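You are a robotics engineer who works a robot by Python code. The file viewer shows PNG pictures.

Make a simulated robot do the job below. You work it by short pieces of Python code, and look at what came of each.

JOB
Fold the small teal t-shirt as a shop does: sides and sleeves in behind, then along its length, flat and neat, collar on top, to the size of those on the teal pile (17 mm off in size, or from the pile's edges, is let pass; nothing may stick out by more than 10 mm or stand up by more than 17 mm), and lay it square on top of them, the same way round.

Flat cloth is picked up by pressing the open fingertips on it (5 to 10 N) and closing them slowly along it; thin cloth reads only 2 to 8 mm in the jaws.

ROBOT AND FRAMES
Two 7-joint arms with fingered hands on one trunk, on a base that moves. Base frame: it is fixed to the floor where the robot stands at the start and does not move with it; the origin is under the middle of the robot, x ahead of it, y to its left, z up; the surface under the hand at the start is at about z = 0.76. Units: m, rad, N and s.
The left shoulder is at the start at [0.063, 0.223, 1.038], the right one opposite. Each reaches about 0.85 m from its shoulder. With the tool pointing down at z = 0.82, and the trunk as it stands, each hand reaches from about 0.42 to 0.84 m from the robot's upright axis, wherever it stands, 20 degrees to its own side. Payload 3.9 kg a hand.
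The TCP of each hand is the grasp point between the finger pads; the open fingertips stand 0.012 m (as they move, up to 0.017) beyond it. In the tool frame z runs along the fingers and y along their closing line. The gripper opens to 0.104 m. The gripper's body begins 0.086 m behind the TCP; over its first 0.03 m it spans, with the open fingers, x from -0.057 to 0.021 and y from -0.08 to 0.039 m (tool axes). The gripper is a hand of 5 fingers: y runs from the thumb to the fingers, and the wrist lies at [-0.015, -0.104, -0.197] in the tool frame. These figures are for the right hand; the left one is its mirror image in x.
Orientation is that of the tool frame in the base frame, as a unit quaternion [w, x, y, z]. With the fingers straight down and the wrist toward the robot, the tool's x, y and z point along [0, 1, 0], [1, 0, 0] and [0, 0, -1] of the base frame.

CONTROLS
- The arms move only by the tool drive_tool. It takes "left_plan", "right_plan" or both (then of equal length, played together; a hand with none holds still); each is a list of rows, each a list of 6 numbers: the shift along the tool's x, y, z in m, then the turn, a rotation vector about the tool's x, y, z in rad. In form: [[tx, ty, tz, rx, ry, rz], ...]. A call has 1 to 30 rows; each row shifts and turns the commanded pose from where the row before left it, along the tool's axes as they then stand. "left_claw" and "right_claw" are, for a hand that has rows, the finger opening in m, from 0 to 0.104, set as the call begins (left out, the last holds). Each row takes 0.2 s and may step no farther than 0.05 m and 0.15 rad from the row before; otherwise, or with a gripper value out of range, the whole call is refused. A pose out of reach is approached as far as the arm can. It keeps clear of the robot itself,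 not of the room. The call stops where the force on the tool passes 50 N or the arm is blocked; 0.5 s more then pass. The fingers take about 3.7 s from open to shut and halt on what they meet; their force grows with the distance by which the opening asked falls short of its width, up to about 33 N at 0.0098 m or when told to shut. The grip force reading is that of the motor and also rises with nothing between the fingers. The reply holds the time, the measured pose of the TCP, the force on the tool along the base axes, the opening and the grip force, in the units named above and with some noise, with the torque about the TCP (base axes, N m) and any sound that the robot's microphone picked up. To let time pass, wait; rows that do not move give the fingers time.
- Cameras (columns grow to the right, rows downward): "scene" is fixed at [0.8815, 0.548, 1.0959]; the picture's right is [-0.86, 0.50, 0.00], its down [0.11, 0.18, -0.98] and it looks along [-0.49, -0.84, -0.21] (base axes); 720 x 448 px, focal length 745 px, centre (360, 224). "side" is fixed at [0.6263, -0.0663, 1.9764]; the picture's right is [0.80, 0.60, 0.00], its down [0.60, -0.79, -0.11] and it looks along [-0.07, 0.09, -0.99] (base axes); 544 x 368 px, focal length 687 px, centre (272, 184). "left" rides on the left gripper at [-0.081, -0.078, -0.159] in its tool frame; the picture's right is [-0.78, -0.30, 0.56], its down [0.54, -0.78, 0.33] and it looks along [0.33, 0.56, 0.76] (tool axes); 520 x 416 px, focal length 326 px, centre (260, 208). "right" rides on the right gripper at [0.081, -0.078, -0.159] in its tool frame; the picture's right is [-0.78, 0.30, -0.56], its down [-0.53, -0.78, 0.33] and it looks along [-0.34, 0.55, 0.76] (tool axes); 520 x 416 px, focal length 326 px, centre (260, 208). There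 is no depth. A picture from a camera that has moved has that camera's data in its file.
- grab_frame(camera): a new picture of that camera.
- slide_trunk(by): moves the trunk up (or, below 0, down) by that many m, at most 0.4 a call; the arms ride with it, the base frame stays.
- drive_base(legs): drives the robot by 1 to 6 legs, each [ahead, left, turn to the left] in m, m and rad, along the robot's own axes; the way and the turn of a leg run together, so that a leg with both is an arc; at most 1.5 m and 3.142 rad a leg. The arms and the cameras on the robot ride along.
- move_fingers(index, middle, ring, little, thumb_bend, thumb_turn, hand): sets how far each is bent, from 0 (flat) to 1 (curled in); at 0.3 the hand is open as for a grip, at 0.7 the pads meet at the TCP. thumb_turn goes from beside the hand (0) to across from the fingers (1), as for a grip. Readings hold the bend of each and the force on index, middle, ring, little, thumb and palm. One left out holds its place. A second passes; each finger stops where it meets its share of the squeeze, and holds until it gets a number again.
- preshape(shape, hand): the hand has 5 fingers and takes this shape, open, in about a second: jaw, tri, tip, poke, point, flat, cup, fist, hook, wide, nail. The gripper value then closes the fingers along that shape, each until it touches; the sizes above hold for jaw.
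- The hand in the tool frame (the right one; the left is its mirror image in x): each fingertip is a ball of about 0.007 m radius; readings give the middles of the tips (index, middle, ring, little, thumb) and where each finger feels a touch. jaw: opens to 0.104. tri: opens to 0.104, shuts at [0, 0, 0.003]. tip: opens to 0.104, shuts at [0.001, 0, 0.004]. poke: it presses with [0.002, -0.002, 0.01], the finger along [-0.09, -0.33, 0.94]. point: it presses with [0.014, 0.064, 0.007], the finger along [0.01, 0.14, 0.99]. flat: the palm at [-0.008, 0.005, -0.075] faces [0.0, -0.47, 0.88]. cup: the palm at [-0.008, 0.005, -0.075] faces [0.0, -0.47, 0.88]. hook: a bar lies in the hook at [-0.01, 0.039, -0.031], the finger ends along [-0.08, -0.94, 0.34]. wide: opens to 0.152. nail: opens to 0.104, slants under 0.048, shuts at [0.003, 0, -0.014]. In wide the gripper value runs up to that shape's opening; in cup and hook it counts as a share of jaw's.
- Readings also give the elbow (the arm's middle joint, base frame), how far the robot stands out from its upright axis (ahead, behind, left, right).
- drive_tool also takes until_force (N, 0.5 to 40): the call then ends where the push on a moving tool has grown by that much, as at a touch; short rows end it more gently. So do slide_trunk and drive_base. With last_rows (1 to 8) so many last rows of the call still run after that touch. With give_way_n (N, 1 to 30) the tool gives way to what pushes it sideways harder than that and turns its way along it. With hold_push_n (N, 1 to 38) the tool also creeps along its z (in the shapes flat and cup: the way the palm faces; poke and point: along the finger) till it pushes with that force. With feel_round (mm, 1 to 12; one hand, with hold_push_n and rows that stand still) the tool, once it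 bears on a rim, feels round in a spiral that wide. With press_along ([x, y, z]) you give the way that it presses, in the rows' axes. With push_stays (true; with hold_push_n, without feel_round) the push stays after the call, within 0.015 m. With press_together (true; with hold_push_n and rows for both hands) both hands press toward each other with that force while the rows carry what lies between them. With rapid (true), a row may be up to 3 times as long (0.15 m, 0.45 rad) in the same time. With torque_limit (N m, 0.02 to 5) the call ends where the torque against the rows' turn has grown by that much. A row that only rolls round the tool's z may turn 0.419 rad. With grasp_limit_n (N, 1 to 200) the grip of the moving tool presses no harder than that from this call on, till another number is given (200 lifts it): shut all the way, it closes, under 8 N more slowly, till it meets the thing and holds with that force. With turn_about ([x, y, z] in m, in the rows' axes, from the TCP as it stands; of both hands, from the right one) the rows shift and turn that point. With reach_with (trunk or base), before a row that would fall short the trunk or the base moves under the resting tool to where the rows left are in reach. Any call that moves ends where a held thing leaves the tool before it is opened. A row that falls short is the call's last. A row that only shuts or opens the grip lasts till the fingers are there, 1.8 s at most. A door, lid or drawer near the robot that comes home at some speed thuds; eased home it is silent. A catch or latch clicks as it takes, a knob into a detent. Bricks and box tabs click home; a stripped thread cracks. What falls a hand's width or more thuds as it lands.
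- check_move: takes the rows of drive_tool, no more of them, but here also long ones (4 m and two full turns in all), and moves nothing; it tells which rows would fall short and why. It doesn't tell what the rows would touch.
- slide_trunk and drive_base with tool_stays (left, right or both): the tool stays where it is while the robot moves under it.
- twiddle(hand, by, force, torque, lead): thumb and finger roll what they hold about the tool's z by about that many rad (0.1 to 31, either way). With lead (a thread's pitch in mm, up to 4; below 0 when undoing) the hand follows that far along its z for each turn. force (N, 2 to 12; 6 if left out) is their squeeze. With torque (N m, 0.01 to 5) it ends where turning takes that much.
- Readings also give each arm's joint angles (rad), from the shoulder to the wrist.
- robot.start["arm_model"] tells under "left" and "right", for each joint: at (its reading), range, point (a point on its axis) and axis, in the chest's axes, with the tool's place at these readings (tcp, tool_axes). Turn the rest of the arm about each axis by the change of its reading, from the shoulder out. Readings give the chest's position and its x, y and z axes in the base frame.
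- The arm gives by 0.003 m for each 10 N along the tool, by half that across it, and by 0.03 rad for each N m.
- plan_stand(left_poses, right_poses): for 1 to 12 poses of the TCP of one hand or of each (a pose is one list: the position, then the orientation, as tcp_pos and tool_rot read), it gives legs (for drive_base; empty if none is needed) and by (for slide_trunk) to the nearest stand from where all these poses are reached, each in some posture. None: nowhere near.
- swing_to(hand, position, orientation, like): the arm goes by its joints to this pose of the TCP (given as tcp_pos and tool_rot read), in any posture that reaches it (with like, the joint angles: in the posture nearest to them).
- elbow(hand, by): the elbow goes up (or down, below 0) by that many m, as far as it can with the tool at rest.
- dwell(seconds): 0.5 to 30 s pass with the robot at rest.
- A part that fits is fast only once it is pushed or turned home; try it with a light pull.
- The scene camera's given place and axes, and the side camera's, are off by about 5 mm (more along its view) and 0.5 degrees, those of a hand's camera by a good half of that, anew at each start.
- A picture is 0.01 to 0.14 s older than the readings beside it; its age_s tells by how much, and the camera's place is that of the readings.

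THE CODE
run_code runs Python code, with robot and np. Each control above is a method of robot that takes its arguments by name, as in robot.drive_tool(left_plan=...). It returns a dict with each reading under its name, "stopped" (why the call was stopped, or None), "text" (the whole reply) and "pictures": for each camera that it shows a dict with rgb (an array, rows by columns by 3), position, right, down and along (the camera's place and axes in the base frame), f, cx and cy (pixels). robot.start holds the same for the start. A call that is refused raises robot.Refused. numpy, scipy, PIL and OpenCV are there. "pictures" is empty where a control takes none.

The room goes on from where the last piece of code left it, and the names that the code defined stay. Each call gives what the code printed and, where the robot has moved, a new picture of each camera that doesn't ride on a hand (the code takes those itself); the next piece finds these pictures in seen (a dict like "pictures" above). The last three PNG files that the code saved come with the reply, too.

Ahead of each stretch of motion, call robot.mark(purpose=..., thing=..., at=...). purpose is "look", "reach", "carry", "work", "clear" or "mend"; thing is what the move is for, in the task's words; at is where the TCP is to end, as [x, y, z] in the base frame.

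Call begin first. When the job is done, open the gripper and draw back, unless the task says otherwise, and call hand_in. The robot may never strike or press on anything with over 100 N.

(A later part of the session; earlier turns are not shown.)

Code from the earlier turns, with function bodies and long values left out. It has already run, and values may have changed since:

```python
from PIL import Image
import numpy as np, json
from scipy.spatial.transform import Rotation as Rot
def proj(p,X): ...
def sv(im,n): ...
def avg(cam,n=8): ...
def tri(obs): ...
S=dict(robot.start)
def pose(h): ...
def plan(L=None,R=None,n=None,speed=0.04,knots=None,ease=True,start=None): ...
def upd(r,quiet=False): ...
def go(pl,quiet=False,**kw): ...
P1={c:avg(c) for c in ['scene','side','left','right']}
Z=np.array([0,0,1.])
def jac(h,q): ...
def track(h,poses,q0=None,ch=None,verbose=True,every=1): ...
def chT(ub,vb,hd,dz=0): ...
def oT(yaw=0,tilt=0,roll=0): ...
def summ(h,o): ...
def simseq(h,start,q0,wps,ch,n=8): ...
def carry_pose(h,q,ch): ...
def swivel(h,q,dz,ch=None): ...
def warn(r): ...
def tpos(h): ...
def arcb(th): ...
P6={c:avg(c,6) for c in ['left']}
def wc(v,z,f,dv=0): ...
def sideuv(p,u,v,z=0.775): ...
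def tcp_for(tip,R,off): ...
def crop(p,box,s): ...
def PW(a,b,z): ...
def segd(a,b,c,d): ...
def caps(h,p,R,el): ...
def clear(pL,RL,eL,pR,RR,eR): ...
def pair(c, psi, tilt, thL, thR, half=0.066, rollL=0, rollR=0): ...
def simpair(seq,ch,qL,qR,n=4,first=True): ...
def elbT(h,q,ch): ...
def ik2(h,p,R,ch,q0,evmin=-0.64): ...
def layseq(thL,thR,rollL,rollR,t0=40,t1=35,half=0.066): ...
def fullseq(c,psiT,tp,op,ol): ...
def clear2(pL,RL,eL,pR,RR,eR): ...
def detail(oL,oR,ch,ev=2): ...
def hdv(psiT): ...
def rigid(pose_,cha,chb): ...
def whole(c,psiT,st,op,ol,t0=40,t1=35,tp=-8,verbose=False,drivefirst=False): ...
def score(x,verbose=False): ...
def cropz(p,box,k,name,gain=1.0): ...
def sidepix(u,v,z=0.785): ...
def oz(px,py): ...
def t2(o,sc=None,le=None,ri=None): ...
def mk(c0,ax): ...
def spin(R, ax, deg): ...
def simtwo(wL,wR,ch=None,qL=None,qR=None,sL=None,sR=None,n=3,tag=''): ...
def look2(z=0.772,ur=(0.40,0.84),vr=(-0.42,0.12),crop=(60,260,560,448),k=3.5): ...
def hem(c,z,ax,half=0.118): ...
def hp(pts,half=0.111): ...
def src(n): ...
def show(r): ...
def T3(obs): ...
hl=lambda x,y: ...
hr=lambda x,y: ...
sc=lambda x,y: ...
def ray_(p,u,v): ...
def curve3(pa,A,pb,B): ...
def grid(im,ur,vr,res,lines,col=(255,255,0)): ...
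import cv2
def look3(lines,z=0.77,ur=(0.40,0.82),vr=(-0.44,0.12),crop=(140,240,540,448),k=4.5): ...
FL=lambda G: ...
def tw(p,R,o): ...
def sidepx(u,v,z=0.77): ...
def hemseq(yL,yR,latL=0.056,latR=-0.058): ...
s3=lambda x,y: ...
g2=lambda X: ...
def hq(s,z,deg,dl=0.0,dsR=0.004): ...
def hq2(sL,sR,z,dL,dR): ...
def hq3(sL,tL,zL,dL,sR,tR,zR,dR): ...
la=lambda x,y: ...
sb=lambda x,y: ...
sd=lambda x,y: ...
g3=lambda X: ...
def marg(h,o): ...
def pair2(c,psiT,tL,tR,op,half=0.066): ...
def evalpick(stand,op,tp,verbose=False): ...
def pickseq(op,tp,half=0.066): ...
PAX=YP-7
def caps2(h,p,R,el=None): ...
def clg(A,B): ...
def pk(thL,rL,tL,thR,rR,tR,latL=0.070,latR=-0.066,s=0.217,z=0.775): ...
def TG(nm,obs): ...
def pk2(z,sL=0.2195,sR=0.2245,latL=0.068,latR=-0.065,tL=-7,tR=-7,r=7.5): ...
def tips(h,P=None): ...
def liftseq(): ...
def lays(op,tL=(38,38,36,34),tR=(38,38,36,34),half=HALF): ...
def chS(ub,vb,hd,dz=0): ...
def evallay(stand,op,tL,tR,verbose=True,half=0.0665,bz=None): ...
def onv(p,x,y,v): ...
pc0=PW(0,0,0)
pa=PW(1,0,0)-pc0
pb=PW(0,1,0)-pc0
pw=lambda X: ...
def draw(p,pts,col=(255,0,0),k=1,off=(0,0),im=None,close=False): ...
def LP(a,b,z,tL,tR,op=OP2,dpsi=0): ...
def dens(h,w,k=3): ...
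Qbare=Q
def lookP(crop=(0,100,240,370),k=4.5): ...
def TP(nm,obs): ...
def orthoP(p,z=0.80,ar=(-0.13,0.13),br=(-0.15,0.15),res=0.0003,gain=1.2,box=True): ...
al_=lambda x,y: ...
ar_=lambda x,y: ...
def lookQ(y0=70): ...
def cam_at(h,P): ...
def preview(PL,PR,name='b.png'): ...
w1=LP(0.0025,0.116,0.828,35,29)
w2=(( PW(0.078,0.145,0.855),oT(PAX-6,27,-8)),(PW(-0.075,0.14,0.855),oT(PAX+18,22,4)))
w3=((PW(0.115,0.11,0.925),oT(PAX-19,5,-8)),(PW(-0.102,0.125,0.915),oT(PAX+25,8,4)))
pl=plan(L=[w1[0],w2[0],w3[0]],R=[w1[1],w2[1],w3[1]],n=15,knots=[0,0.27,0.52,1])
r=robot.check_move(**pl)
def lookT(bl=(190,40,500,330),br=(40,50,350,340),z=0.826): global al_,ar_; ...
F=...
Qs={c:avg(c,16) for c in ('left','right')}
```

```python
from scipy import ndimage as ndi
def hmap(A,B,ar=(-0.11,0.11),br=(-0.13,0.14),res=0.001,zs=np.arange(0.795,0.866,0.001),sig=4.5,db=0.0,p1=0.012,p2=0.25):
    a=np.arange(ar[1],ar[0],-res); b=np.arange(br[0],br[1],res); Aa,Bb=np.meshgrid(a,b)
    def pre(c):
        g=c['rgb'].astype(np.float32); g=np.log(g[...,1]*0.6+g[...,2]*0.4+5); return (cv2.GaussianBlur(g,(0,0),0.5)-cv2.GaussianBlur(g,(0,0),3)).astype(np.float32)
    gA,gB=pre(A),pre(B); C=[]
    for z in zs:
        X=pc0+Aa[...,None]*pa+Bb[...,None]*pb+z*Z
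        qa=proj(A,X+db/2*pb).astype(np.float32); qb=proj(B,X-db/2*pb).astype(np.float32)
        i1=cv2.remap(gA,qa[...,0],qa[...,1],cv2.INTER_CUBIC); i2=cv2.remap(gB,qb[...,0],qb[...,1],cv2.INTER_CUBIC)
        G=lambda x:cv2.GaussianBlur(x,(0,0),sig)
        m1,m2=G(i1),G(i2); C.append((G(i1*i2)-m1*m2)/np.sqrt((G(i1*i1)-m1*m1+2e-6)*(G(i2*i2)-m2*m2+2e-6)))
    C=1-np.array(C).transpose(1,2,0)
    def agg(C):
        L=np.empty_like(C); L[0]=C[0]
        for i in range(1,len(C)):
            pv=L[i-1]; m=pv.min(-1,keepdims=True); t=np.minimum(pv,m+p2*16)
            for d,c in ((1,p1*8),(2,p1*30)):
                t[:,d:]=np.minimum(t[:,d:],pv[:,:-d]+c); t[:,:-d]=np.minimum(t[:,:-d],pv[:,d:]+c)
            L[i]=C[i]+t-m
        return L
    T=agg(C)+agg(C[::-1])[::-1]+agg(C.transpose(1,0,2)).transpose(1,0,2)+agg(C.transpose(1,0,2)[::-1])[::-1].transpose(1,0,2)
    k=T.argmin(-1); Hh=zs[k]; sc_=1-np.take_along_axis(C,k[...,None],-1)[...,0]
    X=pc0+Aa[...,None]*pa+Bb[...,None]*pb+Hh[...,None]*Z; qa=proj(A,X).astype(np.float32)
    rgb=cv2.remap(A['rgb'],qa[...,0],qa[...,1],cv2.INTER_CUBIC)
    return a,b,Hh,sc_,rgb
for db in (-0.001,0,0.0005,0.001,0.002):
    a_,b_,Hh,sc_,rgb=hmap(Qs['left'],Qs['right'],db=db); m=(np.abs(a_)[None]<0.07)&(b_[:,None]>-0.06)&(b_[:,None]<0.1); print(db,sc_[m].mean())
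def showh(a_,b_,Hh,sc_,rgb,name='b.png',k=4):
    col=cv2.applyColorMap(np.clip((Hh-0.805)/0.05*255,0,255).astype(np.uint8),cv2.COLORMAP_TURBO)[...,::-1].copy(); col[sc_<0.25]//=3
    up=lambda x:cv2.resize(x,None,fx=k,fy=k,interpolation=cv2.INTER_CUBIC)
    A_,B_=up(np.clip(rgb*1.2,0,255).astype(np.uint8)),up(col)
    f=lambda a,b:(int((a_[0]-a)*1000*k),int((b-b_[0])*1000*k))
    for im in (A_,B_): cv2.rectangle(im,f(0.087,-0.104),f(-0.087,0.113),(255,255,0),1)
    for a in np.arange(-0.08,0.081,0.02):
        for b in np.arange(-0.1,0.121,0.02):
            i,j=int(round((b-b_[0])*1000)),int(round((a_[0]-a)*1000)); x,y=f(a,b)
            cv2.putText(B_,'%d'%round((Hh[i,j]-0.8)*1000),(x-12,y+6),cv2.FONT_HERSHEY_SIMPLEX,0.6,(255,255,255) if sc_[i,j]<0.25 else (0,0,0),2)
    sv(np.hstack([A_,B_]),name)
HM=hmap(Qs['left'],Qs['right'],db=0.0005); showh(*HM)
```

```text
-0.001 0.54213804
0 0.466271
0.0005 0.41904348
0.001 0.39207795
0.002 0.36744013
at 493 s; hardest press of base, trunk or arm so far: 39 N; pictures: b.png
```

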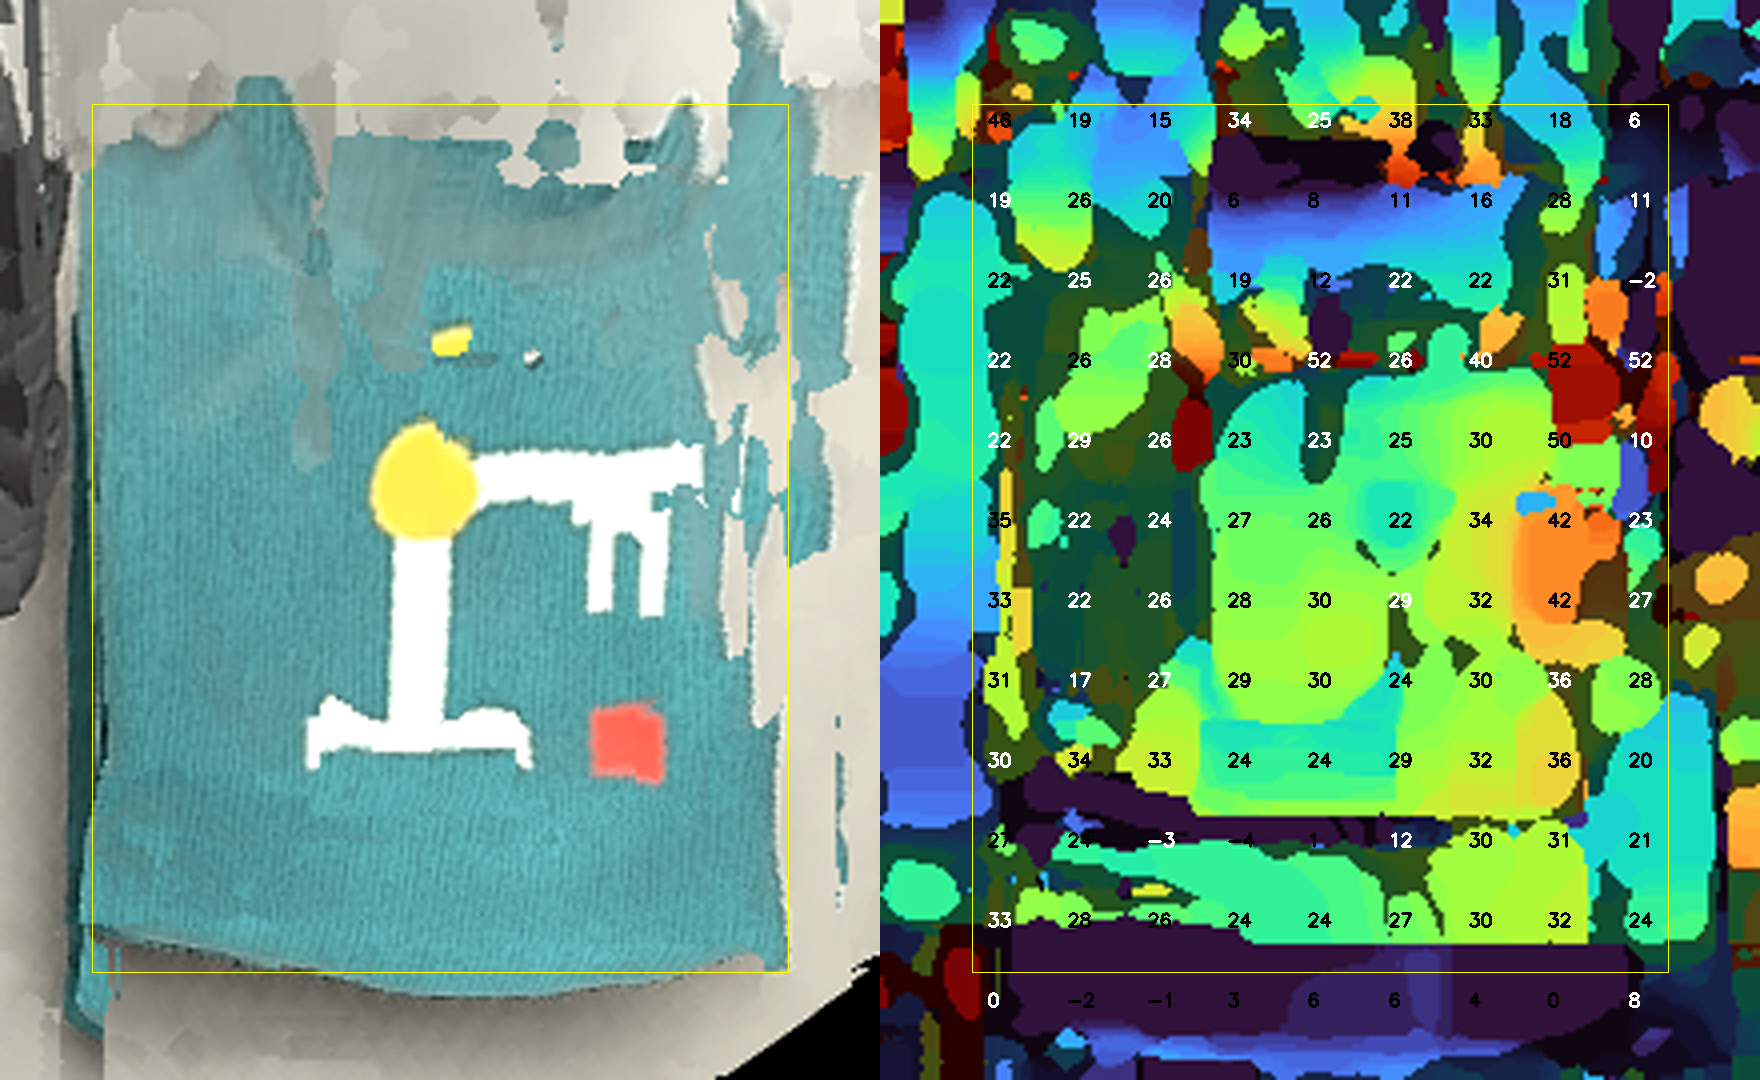

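```python
def align(A,B,z=0.828):
    # small pitch/roll correction of B from the residual along b between the two rectified pictures
    best=None
    def corr(th):
        T=Rot.from_rotvec(th[0]*pa+th[1]*Z); c=dict(B)
        for k in ('right','down','along'): c[k]=T.apply(B[k])
        return c
    return corr
corr=align(Qs['left'],Qs['right'])
def score(B):
    a_,b_,Hh,sc_,rgb=hmap(Qs['left'],B,ar=(-0.07,0.08),br=(-0.06,0.11),res=0.001,zs=np.arange(0.815,0.848,0.001)); return sc_.mean(),[round(float(sc_[i:i+55].mean()),2) for i in (0,57,114)],[round(float(sc_[:,i:i+50].mean()),2) for i in (0,50,100)]
for t0 in (-0.005,-0.004,-0.003,-0.002,0.002,0.003,0.004):
    print(t0,score(corr((t0,0))))
```

```text
-0.005 (np.float32(0.5029859), [0.49, 0.57, 0.44], [0.34, 0.65, 0.52])
-0.004 (np.float32(0.53474635), [0.49, 0.6, 0.5], [0.37, 0.68, 0.56])
-0.003 (np.float32(0.5447291), [0.47, 0.61, 0.56], [0.38, 0.69, 0.57])
-0.002 (np.float32(0.53197056), [0.43, 0.58, 0.58], [0.36, 0.67, 0.57])
0.002 (np.float32(0.37784398), [0.35, 0.4, 0.38], [0.22, 0.47, 0.44])
0.003 (np.float32(0.3538638), [0.34, 0.38, 0.33], [0.21, 0.43, 0.42])
0.004 (np.float32(0.3404999), [0.34, 0.37, 0.3], [0.2, 0.41, 0.41])
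at 493 s; hardest press of base, trunk or arm so far: 39 N; pictures: none, as the robot has not moved
```

```python
for t in [(-0.0035,-0.003),(-0.0035,0),(-0.0035,0.003)]: print(t,score(corr(t)))
HM=hmap(Qs['left'],corr((-0.0033,0)),zs=np.arange(0.806,0.856,0.001),sig=5,p1=0.02,p2=0.8); showh(*HM)
```

```text
(-0.0035, -0.003) (np.float32(0.5235186), [0.51, 0.59, 0.47], [0.34, 0.67, 0.56])
(-0.0035, 0) (np.float32(0.5425792), [0.48, 0.61, 0.53], [0.38, 0.69, 0.57])
(-0.0035, 0.003) (np.float32(0.5382168), [0.44, 0.59, 0.57], [0.37, 0.68, 0.57])
at 493 s; hardest press of base, trunk or arm so far: 39 N; pictures: b.png
```

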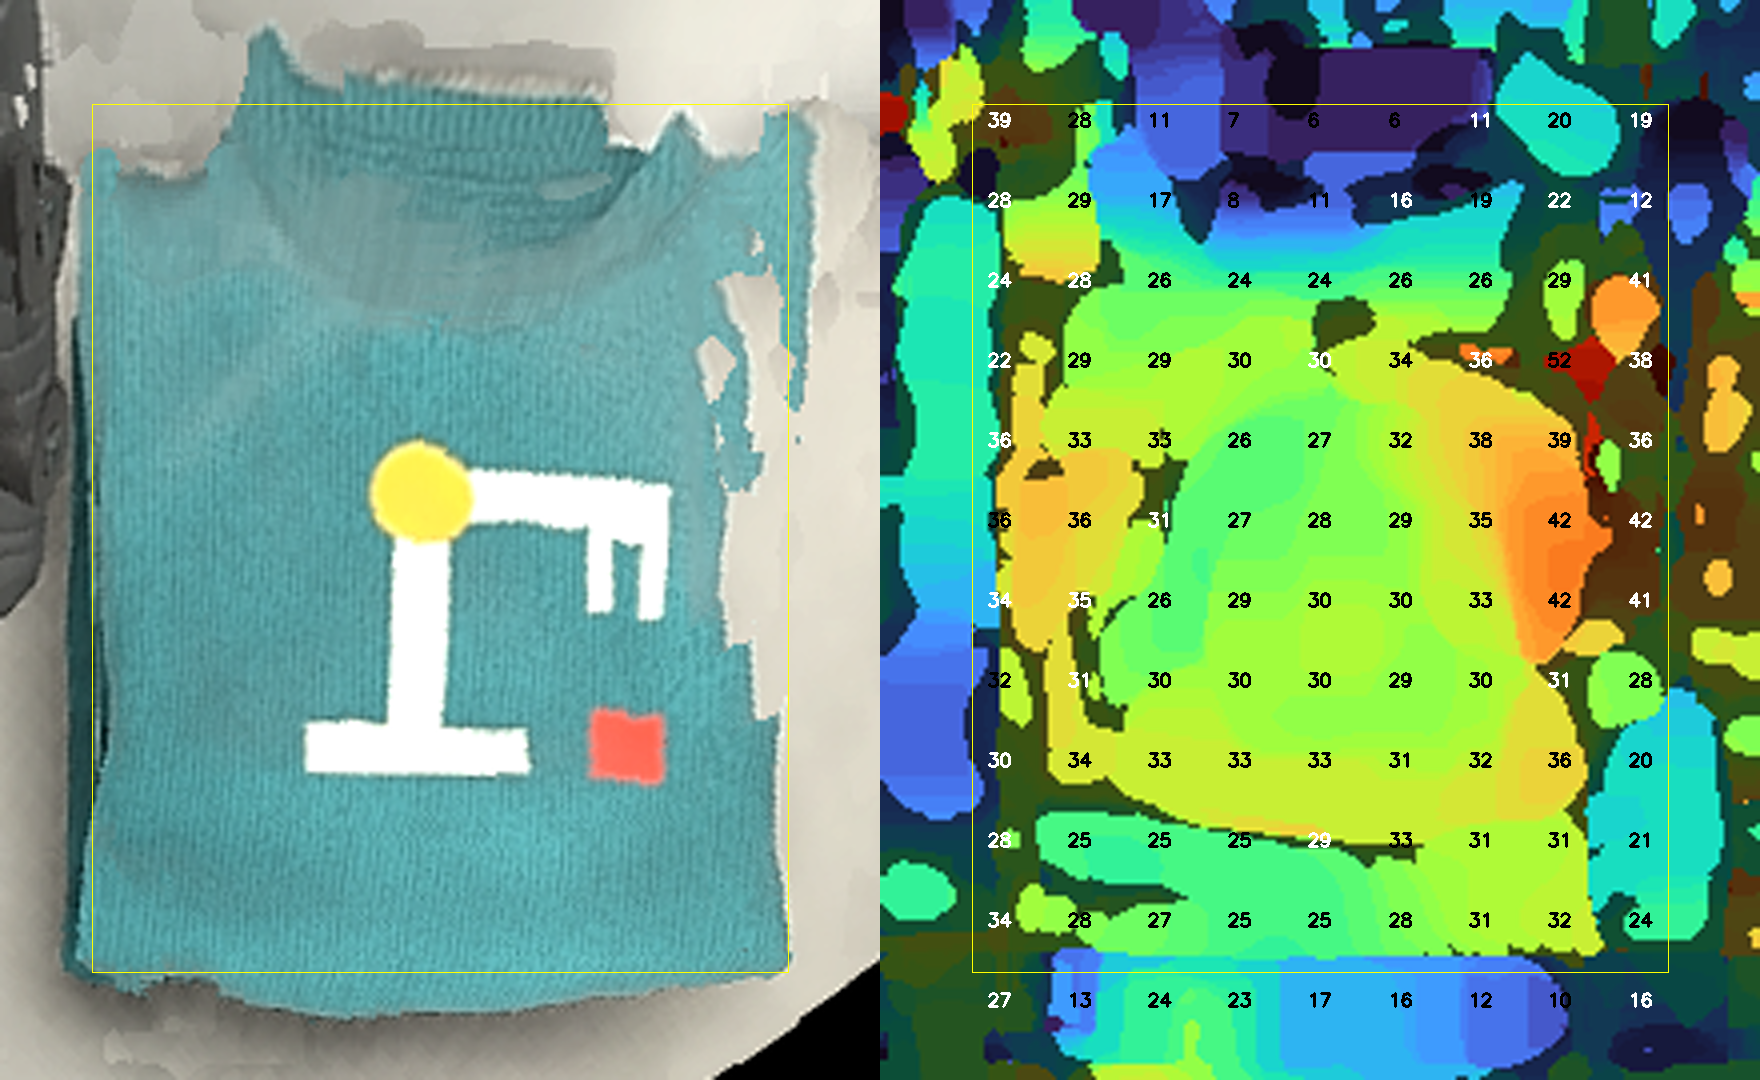

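```python
Qs['scene']=avg('scene',16)
def op_(p,x,y,z,x0=0):  # pixel of an orthoP picture -> observation
    X=PW(0.13-(x-x0)*0.0003,-0.15+y*0.0003,z); u,v=proj(p,X); return (p,u,v)
for nm,l,r_ in [('far tip',(305,188),(1143,154)),('near tip',(618,190),(1461,156)),('neck mid',(490,257),(1335,203)),('circle',(390,531),(1248,522)),('red',(563,738),(1422,731))]:
    TP('pile '+nm,[op_(P6['left'],*l,0.80),op_(P1['right'],*r_,0.80,867)])
print([np.round(pw(c['position']),3) for c in (P6['left'],P1['right'],Qs['left'],Qs['right'],Qs['scene'])])
a=Image.fromarray(np.clip(Qs['scene']['rgb']*1.4,0,255).astype(np.uint8)).crop((0,235,120,345)).resize((960,880),Image.LANCZOS)
b=Image.fromarray(np.clip(Qbare['scene']['rgb']*1.4,0,255).astype(np.uint8)).crop((0,235,120,345)).resize((960,880),Image.LANCZOS)
sv(np.hstack([np.array(a),np.array(b)]),'a.png')
o=np.hstack([Qs['left']['rgb'][60:190,225:365],Qs['right']['rgb'][70:200,175:315]])
Image.fromarray(np.clip(o*1.25,0,255).astype(np.uint8)).resize((o.shape[1]*7,o.shape[0]*7),Image.LANCZOS).save('b.png')
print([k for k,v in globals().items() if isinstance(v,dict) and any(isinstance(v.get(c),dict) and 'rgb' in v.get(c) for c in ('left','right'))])
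```

```text
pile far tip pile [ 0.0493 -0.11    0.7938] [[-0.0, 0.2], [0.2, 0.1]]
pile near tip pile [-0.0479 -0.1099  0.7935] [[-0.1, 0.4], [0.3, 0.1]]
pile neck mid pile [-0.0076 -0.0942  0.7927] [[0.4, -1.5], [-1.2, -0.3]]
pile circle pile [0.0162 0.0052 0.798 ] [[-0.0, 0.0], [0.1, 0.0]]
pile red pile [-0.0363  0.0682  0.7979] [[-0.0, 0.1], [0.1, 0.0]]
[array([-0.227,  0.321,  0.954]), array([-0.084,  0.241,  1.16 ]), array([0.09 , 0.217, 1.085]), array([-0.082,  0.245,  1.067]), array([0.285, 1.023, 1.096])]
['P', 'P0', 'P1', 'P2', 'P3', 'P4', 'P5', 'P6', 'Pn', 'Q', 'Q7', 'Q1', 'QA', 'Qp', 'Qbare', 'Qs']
at 493 s; hardest press of base, trunk or arm so far: 39 N; pictures: a.png, b.png
```

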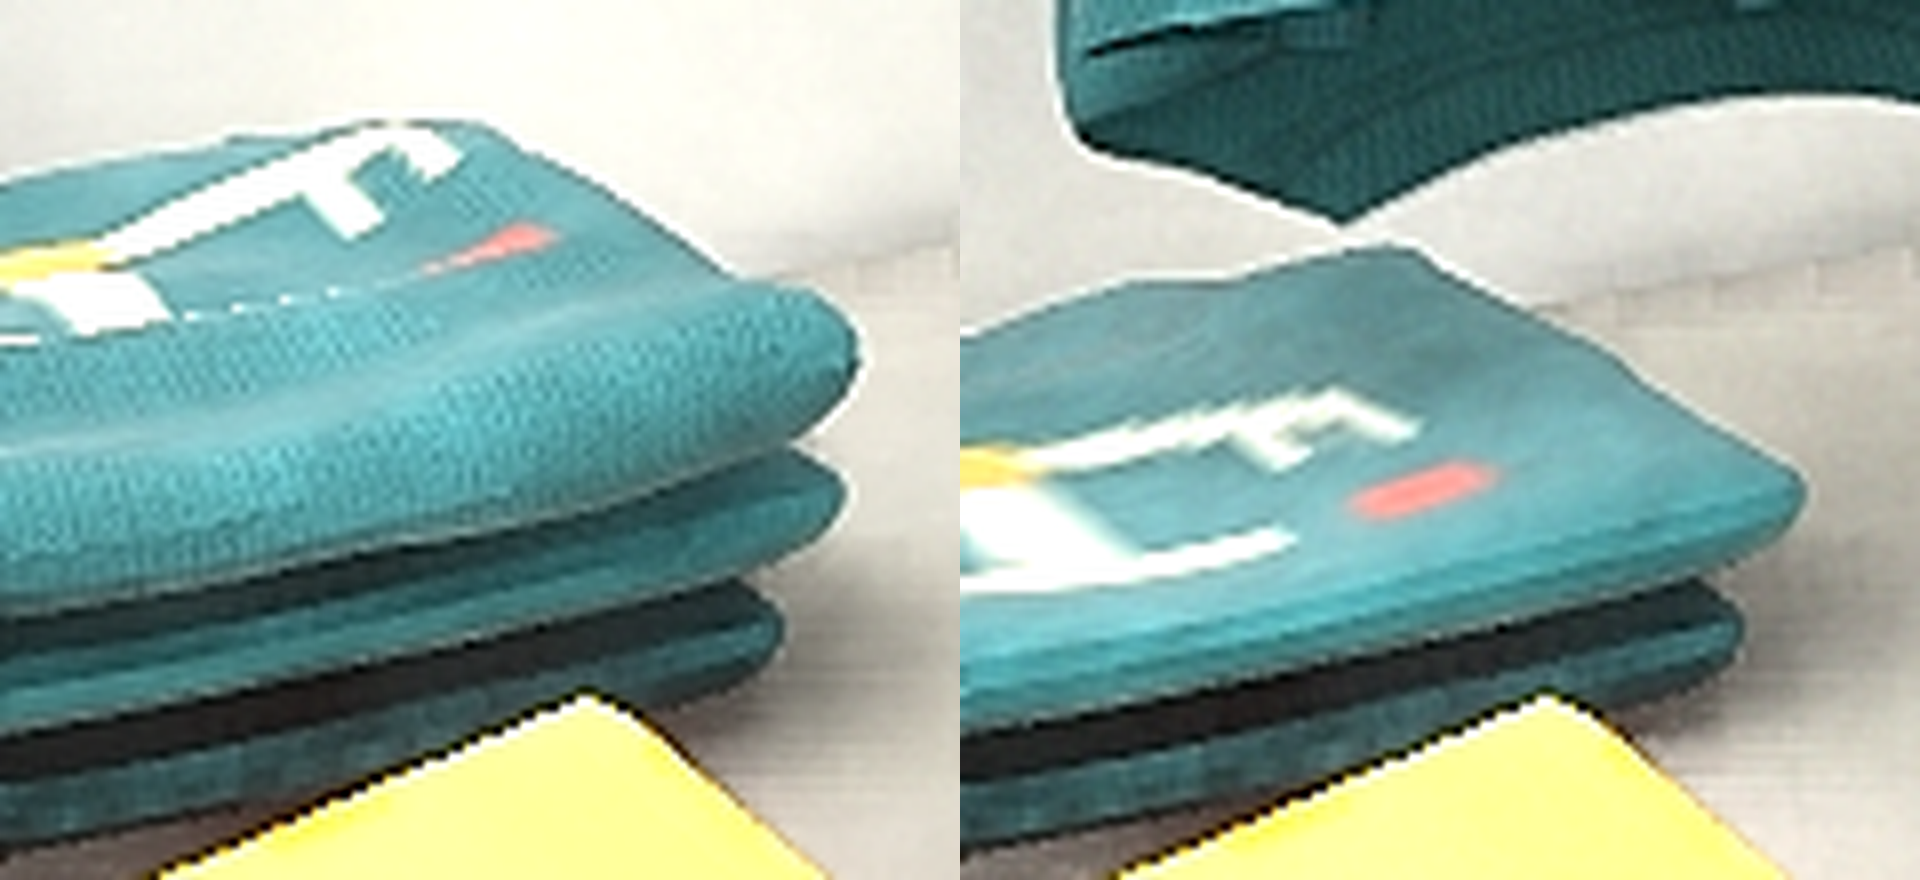

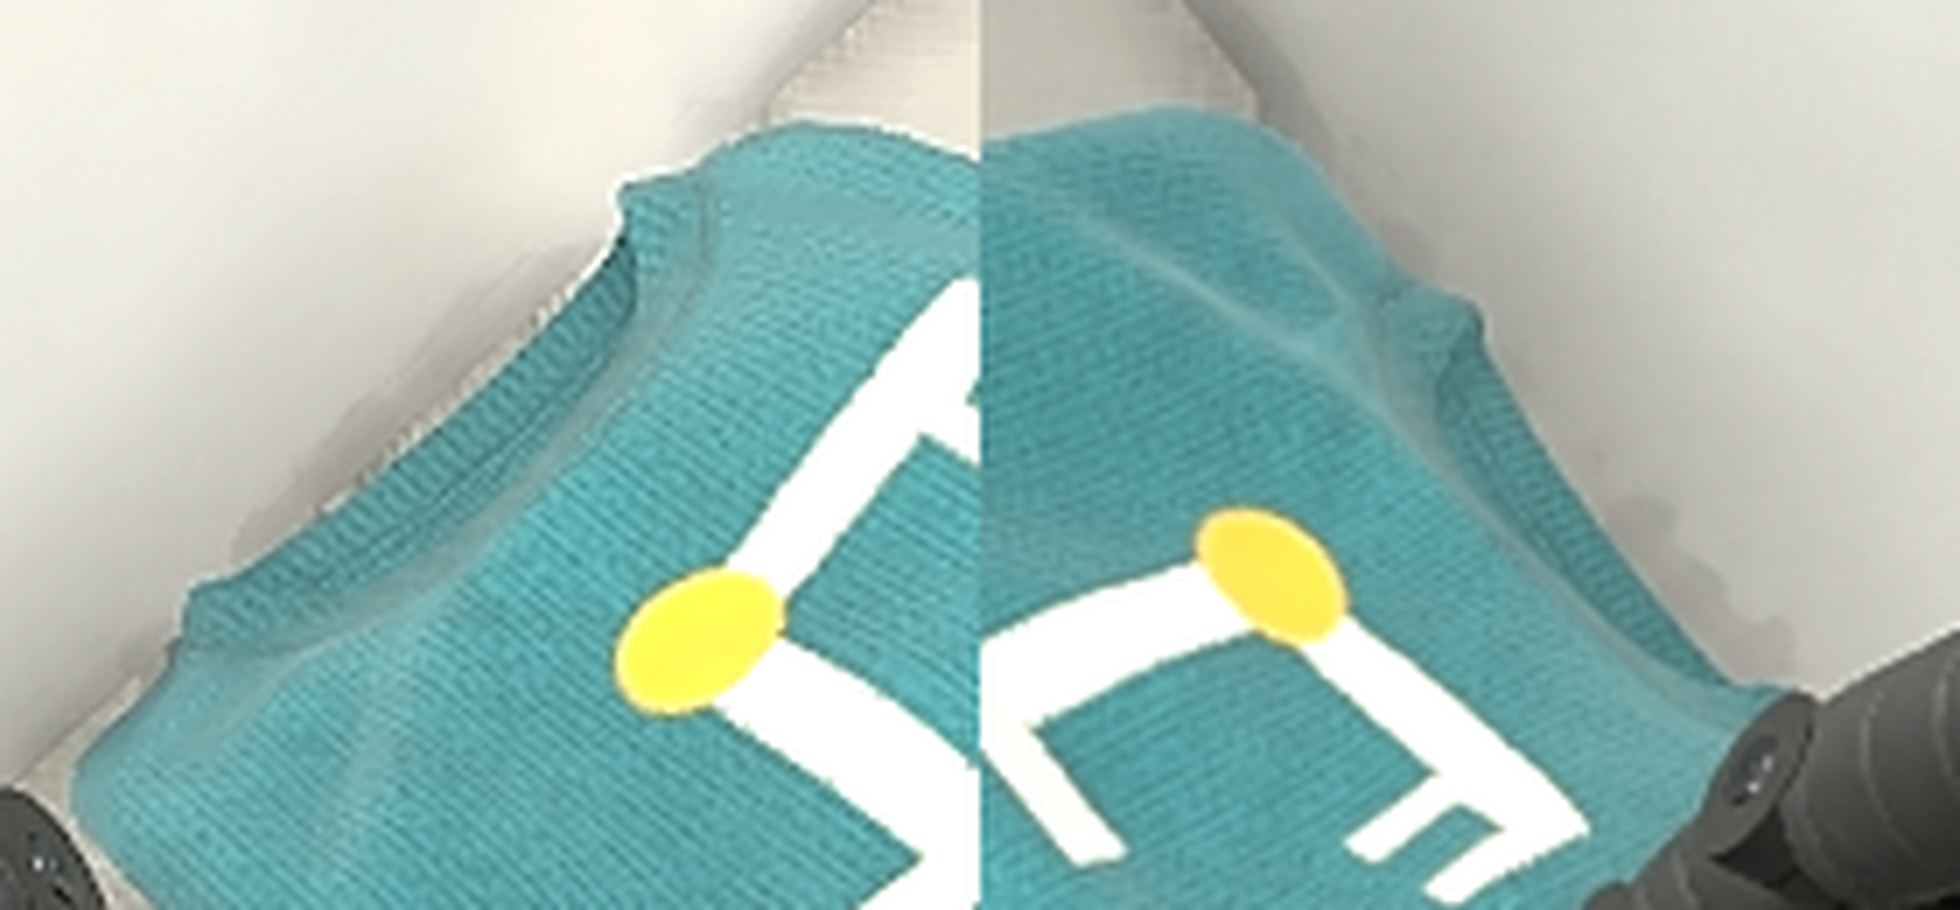

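```python
sp=lambda x,y:np.array([(x+0.5)/8-0.5,235+(y+0.5)/8-0.5])
for nm,X,px in [('near tip',PW(-0.0479,-0.1099,0.7935),(180,285)),('red',PW(-0.0363,0.0682,0.7979),(462,491)),('circle',PW(0.0162,0.0052,0.798),(15,466))]:
    print(nm,np.round(sp(*px)-proj(Qs['scene'],X),2))
off=sp(462,491)-proj(Qs['scene'],PW(-0.0363,0.0682,0.7979))
so=lambda x,y:(Qs['scene'],*(sp(x,y)-off))
bl=lambda x,y:(Qs['left'],225+(x+0.5)/7-0.5,60+(y+0.5)/7-0.5); br=lambda x,y:(Qs['right'],175+(x-980+0.5)/7-0.5,70+(y+0.5)/7-0.5)
TP('near tip',[bl(622,186),so(232,135)]); TP('far tip',[bl(190,587),br(1478,303)])
TP('claw1',[al_(552,273),ar_(1494,421),so(345,238)]); TP('claw2',[al_(587,215),ar_(1540,447),so(465,158)]); TP('red a',[al_(656,257),ar_(1481,491),so(530,224)])
TP('circle',[bl(700,641),br(1271,577),so(35,259)])
TP('far seam',[bl(178,648),br(1392,270)])
```

```text
near tip [-2.34 -1.32]
red [-2.82 -1.88]
circle [-0.95 -2.02]
near tip pile [-0.0577 -0.0996  0.822 ] [[-0.3, 0.4], [0.4, -0.2]]
far tip pile [ 0.0437 -0.1221  0.8063] [[0.5, 0.7], [0.6, -0.4]]
claw1 pile [-0.0373  0.0223  0.8309] [[-0.5, 0.2], [-0.3, -0.5], [0.8, 0.0]]
claw2 pile [-0.0554  0.0244  0.8418] [[0.8, -0.5], [0.2, 0.1], [-0.7, 0.2]]
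red a pile [-0.0556  0.0501  0.8356] [[1.1, -0.3], [0.5, 0.5], [-1.2, 0.1]]
circle pile [ 0.0048 -0.0042  0.8286] [[0.8, -0.2], [0.3, -1.3], [0.2, 0.6]]
far seam pile [ 0.0548 -0.1053  0.81  ] [[1.2, 1.6], [1.6, -1.0]]
at 493 s; hardest press of base, trunk or arm so far: 39 N; pictures: none, as the robot has not moved
```

```python
r=upd(robot.dwell(seconds=5),True)
Qd={c:avg(c,16) for c in ('left','right','scene')}
for c in Qd:
    d=np.abs(Qd[c]['rgb'].astype(float)-Qs[c]['rgb']).max(-1); print(c,d.mean(),(d>25).sum())
sv(np.hstack([np.clip(128+3*(Qd[c]['rgb'].astype(float)-Qs[c]['rgb']),0,255).astype(np.uint8) for c in ('left','right')]),'a.png')
```

```text
left 3.7265440088757398 1829
right 1.838646449704142 397
scene 1.6823381696428572 1160
at 498 s; hardest press of base, trunk or arm so far: 39 N; pictures: scene, side, a.png
```

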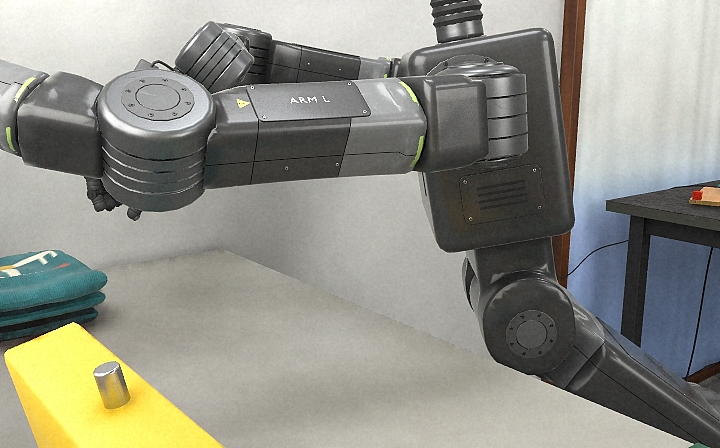

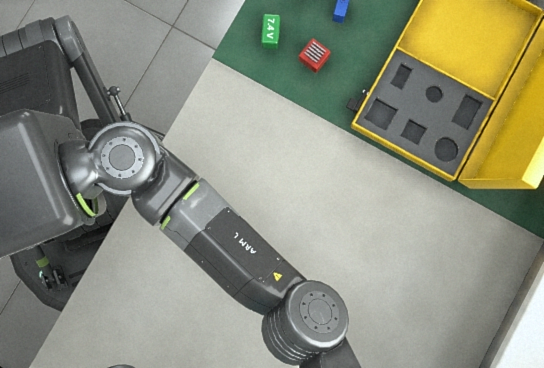

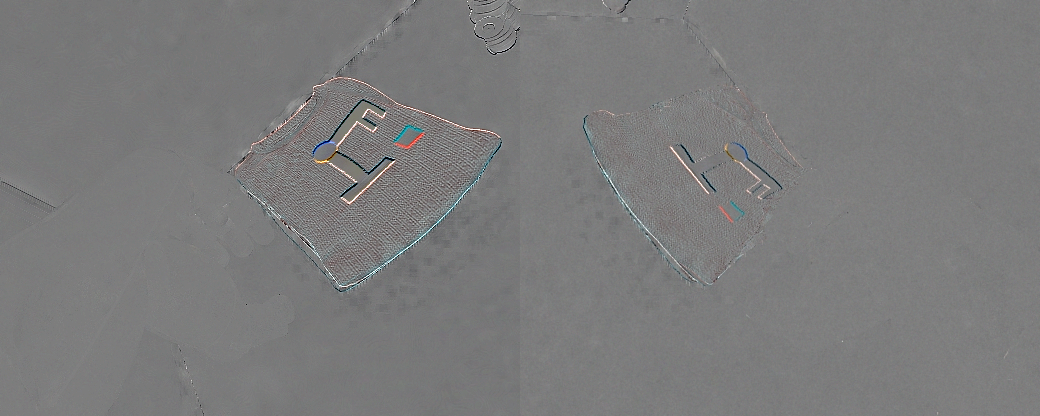

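```python
def trk(A,B,u,v):
    p0=np.array([[[u,v]]],np.float32); g=lambda c:cv2.cvtColor(c['rgb'],cv2.COLOR_RGB2GRAY)
    p1,st,_=cv2.calcOpticalFlowPyrLK(g(A),g(B),p0,None,winSize=(11,11),maxLevel=1); return (B,float(p1[0,0,0]),float(p1[0,0,1]))
for k,(l,r_) in F.items():
    if k=='near tip': continue
    o1,o2=al_(*l),ar_(*r_); X0,_=tri([o1,o2]); X1,e=tri([trk(o1[0],Qd['left'],*o1[1:]),trk(o2[0],Qd['right'],*o2[1:])]); print(k,np.round(pw(X0),4),np.round(pw(X1),4),e[0])
print(Qs['left']['position'],Qd['left']['position'],Qs['left']['along'],Qd['left']['along'])
sv(np.hstack([orthoP(Qd['left'],z=0.812),orthoP(Qd['right'],z=0.812)]),'b.png')
```

```text
far tip [ 0.0432 -0.1152  0.8107] [ 0.0429 -0.1142  0.8114] [0.4 0.6]
circle [ 0.0046 -0.0065  0.8256] [ 0.0038 -0.0072  0.8244] [0. 0.]
arm corner [-0.0572 -0.0081  0.8407] [-0.0572 -0.008   0.8407] [0. 0.]
claw2 [-0.0551  0.0237  0.841 ] [-0.055   0.0239  0.8411] [0. 0.]
claw1 [-0.0379  0.0224  0.8307] [-0.0379  0.0226  0.8308] [-0.1 -0.1]
red a [-0.055   0.0496  0.8352] [-0.0549  0.0499  0.8353] [0.1 0.2]
red b [-0.0556  0.0643  0.8341] [-0.0555  0.0644  0.8341] [0.1 0.1]
red c [-0.0377  0.0639  0.8327] [-0.0378  0.0642  0.833 ] [0.1 0.1]
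red d [-0.0379  0.048   0.8298] [-0.0378  0.0484  0.8301] [0.4 0.6]
bar n1 [-0.0219  0.0515  0.8268] [-0.0218  0.0517  0.8269] [0.2 0.3]
bar n2 [-0.0216  0.0625  0.8315] [-0.0215  0.0627  0.8316] [-0.1 -0.1]
bar f1 [0.0334 0.0497 0.8304] [0.0333 0.05   0.8306] [0.1 0.2]
bar f2 [0.0345 0.0619 0.8325] [0.0344 0.0621 0.8327] [0.2 0.2]
[ 0.847  -0.2802  1.0854] [ 0.8465 -0.2807  1.0855] [ 0.1412 -0.6493 -0.7473] [ 0.1417 -0.6494 -0.7471]
at 498 s; hardest press of base, trunk or arm so far: 39 N; pictures: b.png
```

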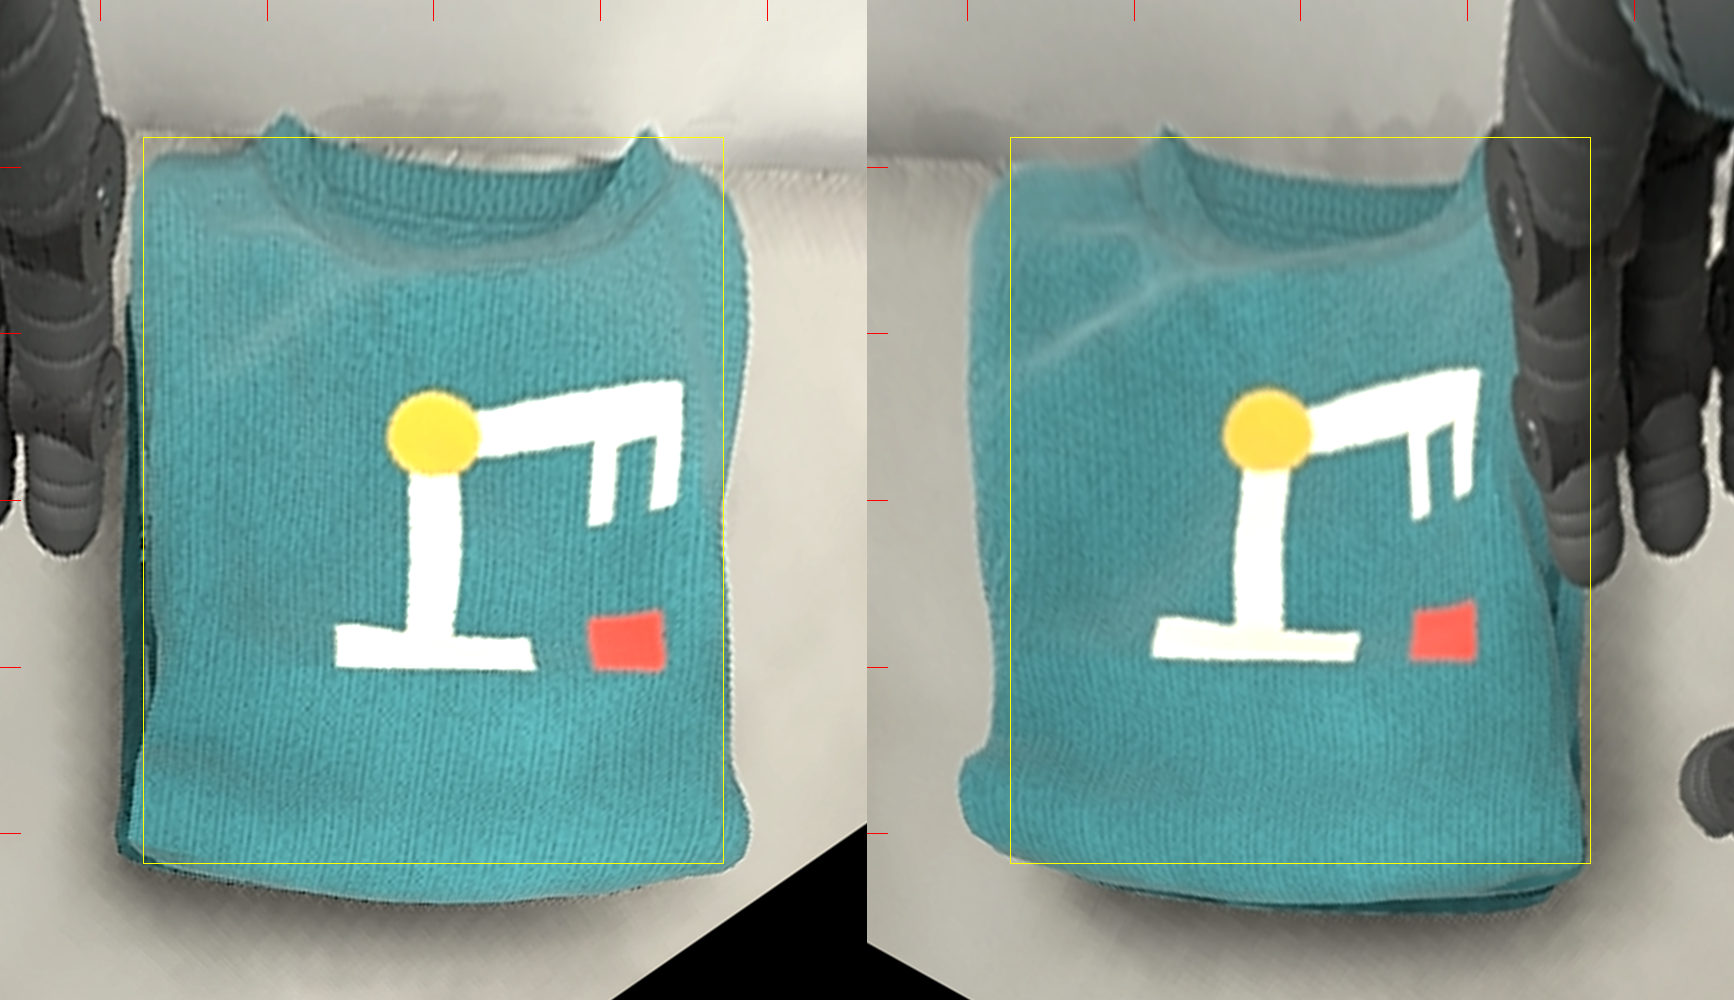

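```python
def ptips(h,P=None):
    p,R=P or pose(h); return np.array([pw(p+R.apply(t)) for t in S[h+'_fingertips']])
def pushp(b,z,aL=0.052,aR=-0.05,tL=29,tR=27):
    RL=oT(PAX-9,tL,-10); RR=oT(PAX+20,tR,8)
    return tw(PW(aL+0.006,b,z),RL,np.array(S['left_fingertips'][1])),tw(PW(aR-0.002,b-0.001,z),RR,np.array(S['right_fingertips'][1]))
for aL,aR in ((0.052,-0.05),(0.048,-0.046)):
    A,B=pushp(0.104,0.810,aL,aR); print(clg(A,B)); print(np.round(ptips('left',A),3).tolist()); print(np.round(ptips('right',B),3).tolist())
s=[pushp(0.146,0.835),pushp(0.137,0.811),pushp(0.106,0.810)]
simtwo([x[0] for x in s],[x[1] for x in s],n=4)
r=robot.check_move(left_plan=dens('left',[x[0] for x in s],4),right_plan=dens('right',[x[1] for x in s],4)); print(r['text'].split('left fingertips')[0][:600])
```

```text
(np.float64(0.013625010743538637), 'cam', 'cam')
[[0.042, 0.109, 0.811], [0.058, 0.104, 0.81], [0.075, 0.102, 0.809], [0.092, 0.103, 0.819], [0.055, 0.149, 0.788]]
[[-0.036, 0.111, 0.813], [-0.052, 0.103, 0.81], [-0.068, 0.097, 0.812], [-0.085, 0.095, 0.821], [-0.056, 0.148, 0.791]]
(np.float64(0.005660011228237834), 'cam', 'cam')
[[0.038, 0.109, 0.811], [0.054, 0.104, 0.81], [0.071, 0.102, 0.809], [0.088, 0.103, 0.819], [0.051, 0.149, 0.788]]
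[[-0.032, 0.111, 0.813], [-0.048, 0.103, 0.81], [-0.064, 0.097, 0.812], [-0.081, 0.095, 0.821], [-0.052, 0.148, 0.791]]
 cl 0.014 cam cam at 6 
     l err 0.000 minmargin j6 0.56 q4min 0.97 elb zmin 0.888 (u 0.65) v[-0.14,-0.02] [ 1.   0.8 -0.7  1.3  2.  -1.  -0.9] 
     r err 0.000 minmargin j2 0.00 q4min 1.38 elb zmin 1.038 (u 0.41) v[-0.62,-0.54] [ 1.8 -0.3 -2.   1.4  0.7 -1.8  2.3]
every row is in reach
at 498 s; hardest press of base, trunk or arm so far: 39 N; pictures: scene, side
```

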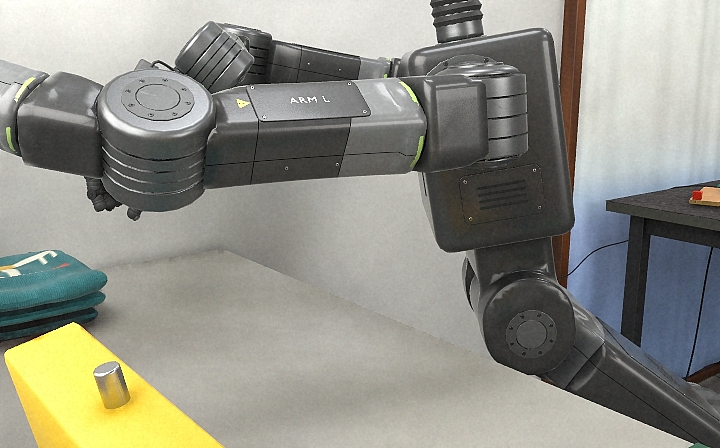

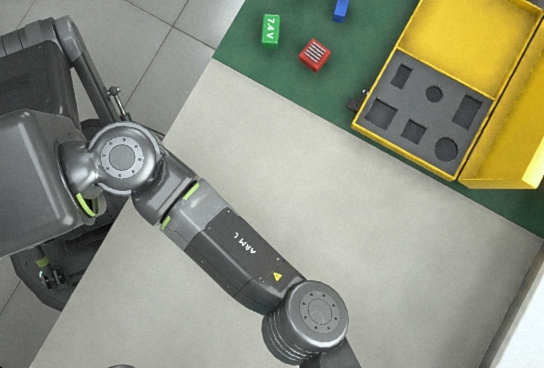

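```python
def pushp(b,z,aL=0.05,aR=-0.05,tL=29,tR=27):
    RL=oT(PAX-8,tL,-10); RR=oT(PAX+15,tR,9)
    return tw(PW(aL+0.006,b,z),RL,np.array(S['left_fingertips'][1])),tw(PW(aR-0.002,b,z),RR,np.array(S['right_fingertips'][1]))
s=[pushp(0.142,0.845,0.06,-0.06,22,20),pushp(0.134,0.811)]; e=pushp(0.106,0.8105); print(clg(*e))
r=robot.check_move(left_plan=dens('left',[x[0] for x in s+[e]],4),right_plan=dens('right',[x[1] for x in s+[e]],4)); print(r['text'].split('left fingertips')[0][:600]); assert 'every row' in r['text']
robot.mark(purpose='work',thing='fold edge of the teal t-shirt, nudged square with the pile',at=e[1][0].tolist())
r=go(plan(L=[x[0] for x in s],R=[x[1] for x in s],n=12,knots=[0,0.65,1]))
if r['stopped'] is None:
    r=go(plan(L=[e[0]],R=[e[1]],n=6),until_force=5)
print(np.round(ptips('left'),3).tolist(),np.round(ptips('right'),3).tolist())
Q=lookT(bl=(210,30,520,320),br=(0,30,310,320))
```

```text
(np.float64(-0.004154221458477658), 'cam', 'cam')
every row is in reach

t 501.2 stopped None
L T[ 0.7699 -0.442   0.8032] F[0.2 0.4 0.1] gap 0.0329 grip 0.2 elbowT [ 0.64 -0.02  0.9 ]
R T[ 0.6731 -0.4487  0.8054] F[0.4 0.9 1.1] gap 0.0333 grip 0.0 elbowT [ 0.4  -0.54  1.  ]
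t 503.1 stopped None
L T[ 0.7715 -0.4699  0.8021] F[0.2 0.9 0.1] gap 0.0325 grip 0.0 elbowT [ 0.65 -0.05  0.89]
R T[ 0.6746 -0.4767  0.8055] F[0.6 1.2 1.5] gap 0.0333 grip 0.2 elbowT [ 0.39 -0.56  0.96]
[[0.04, 0.11, 0.811], [0.056, 0.106, 0.81], [0.073, 0.104, 0.809], [0.09, 0.105, 0.818], [0.051, 0.151, 0.788]] [[-0.036, 0.113, 0.814], [-0.052, 0.106, 0.811], [-0.069, 0.101, 0.813], [-0.085, 0.1, 0.821], [-0.053, 0.151, 0.792]]
at 503 s; hardest press of base, trunk or arm so far: 39 N; pictures: scene, side, c.png, a.png, b.png
```

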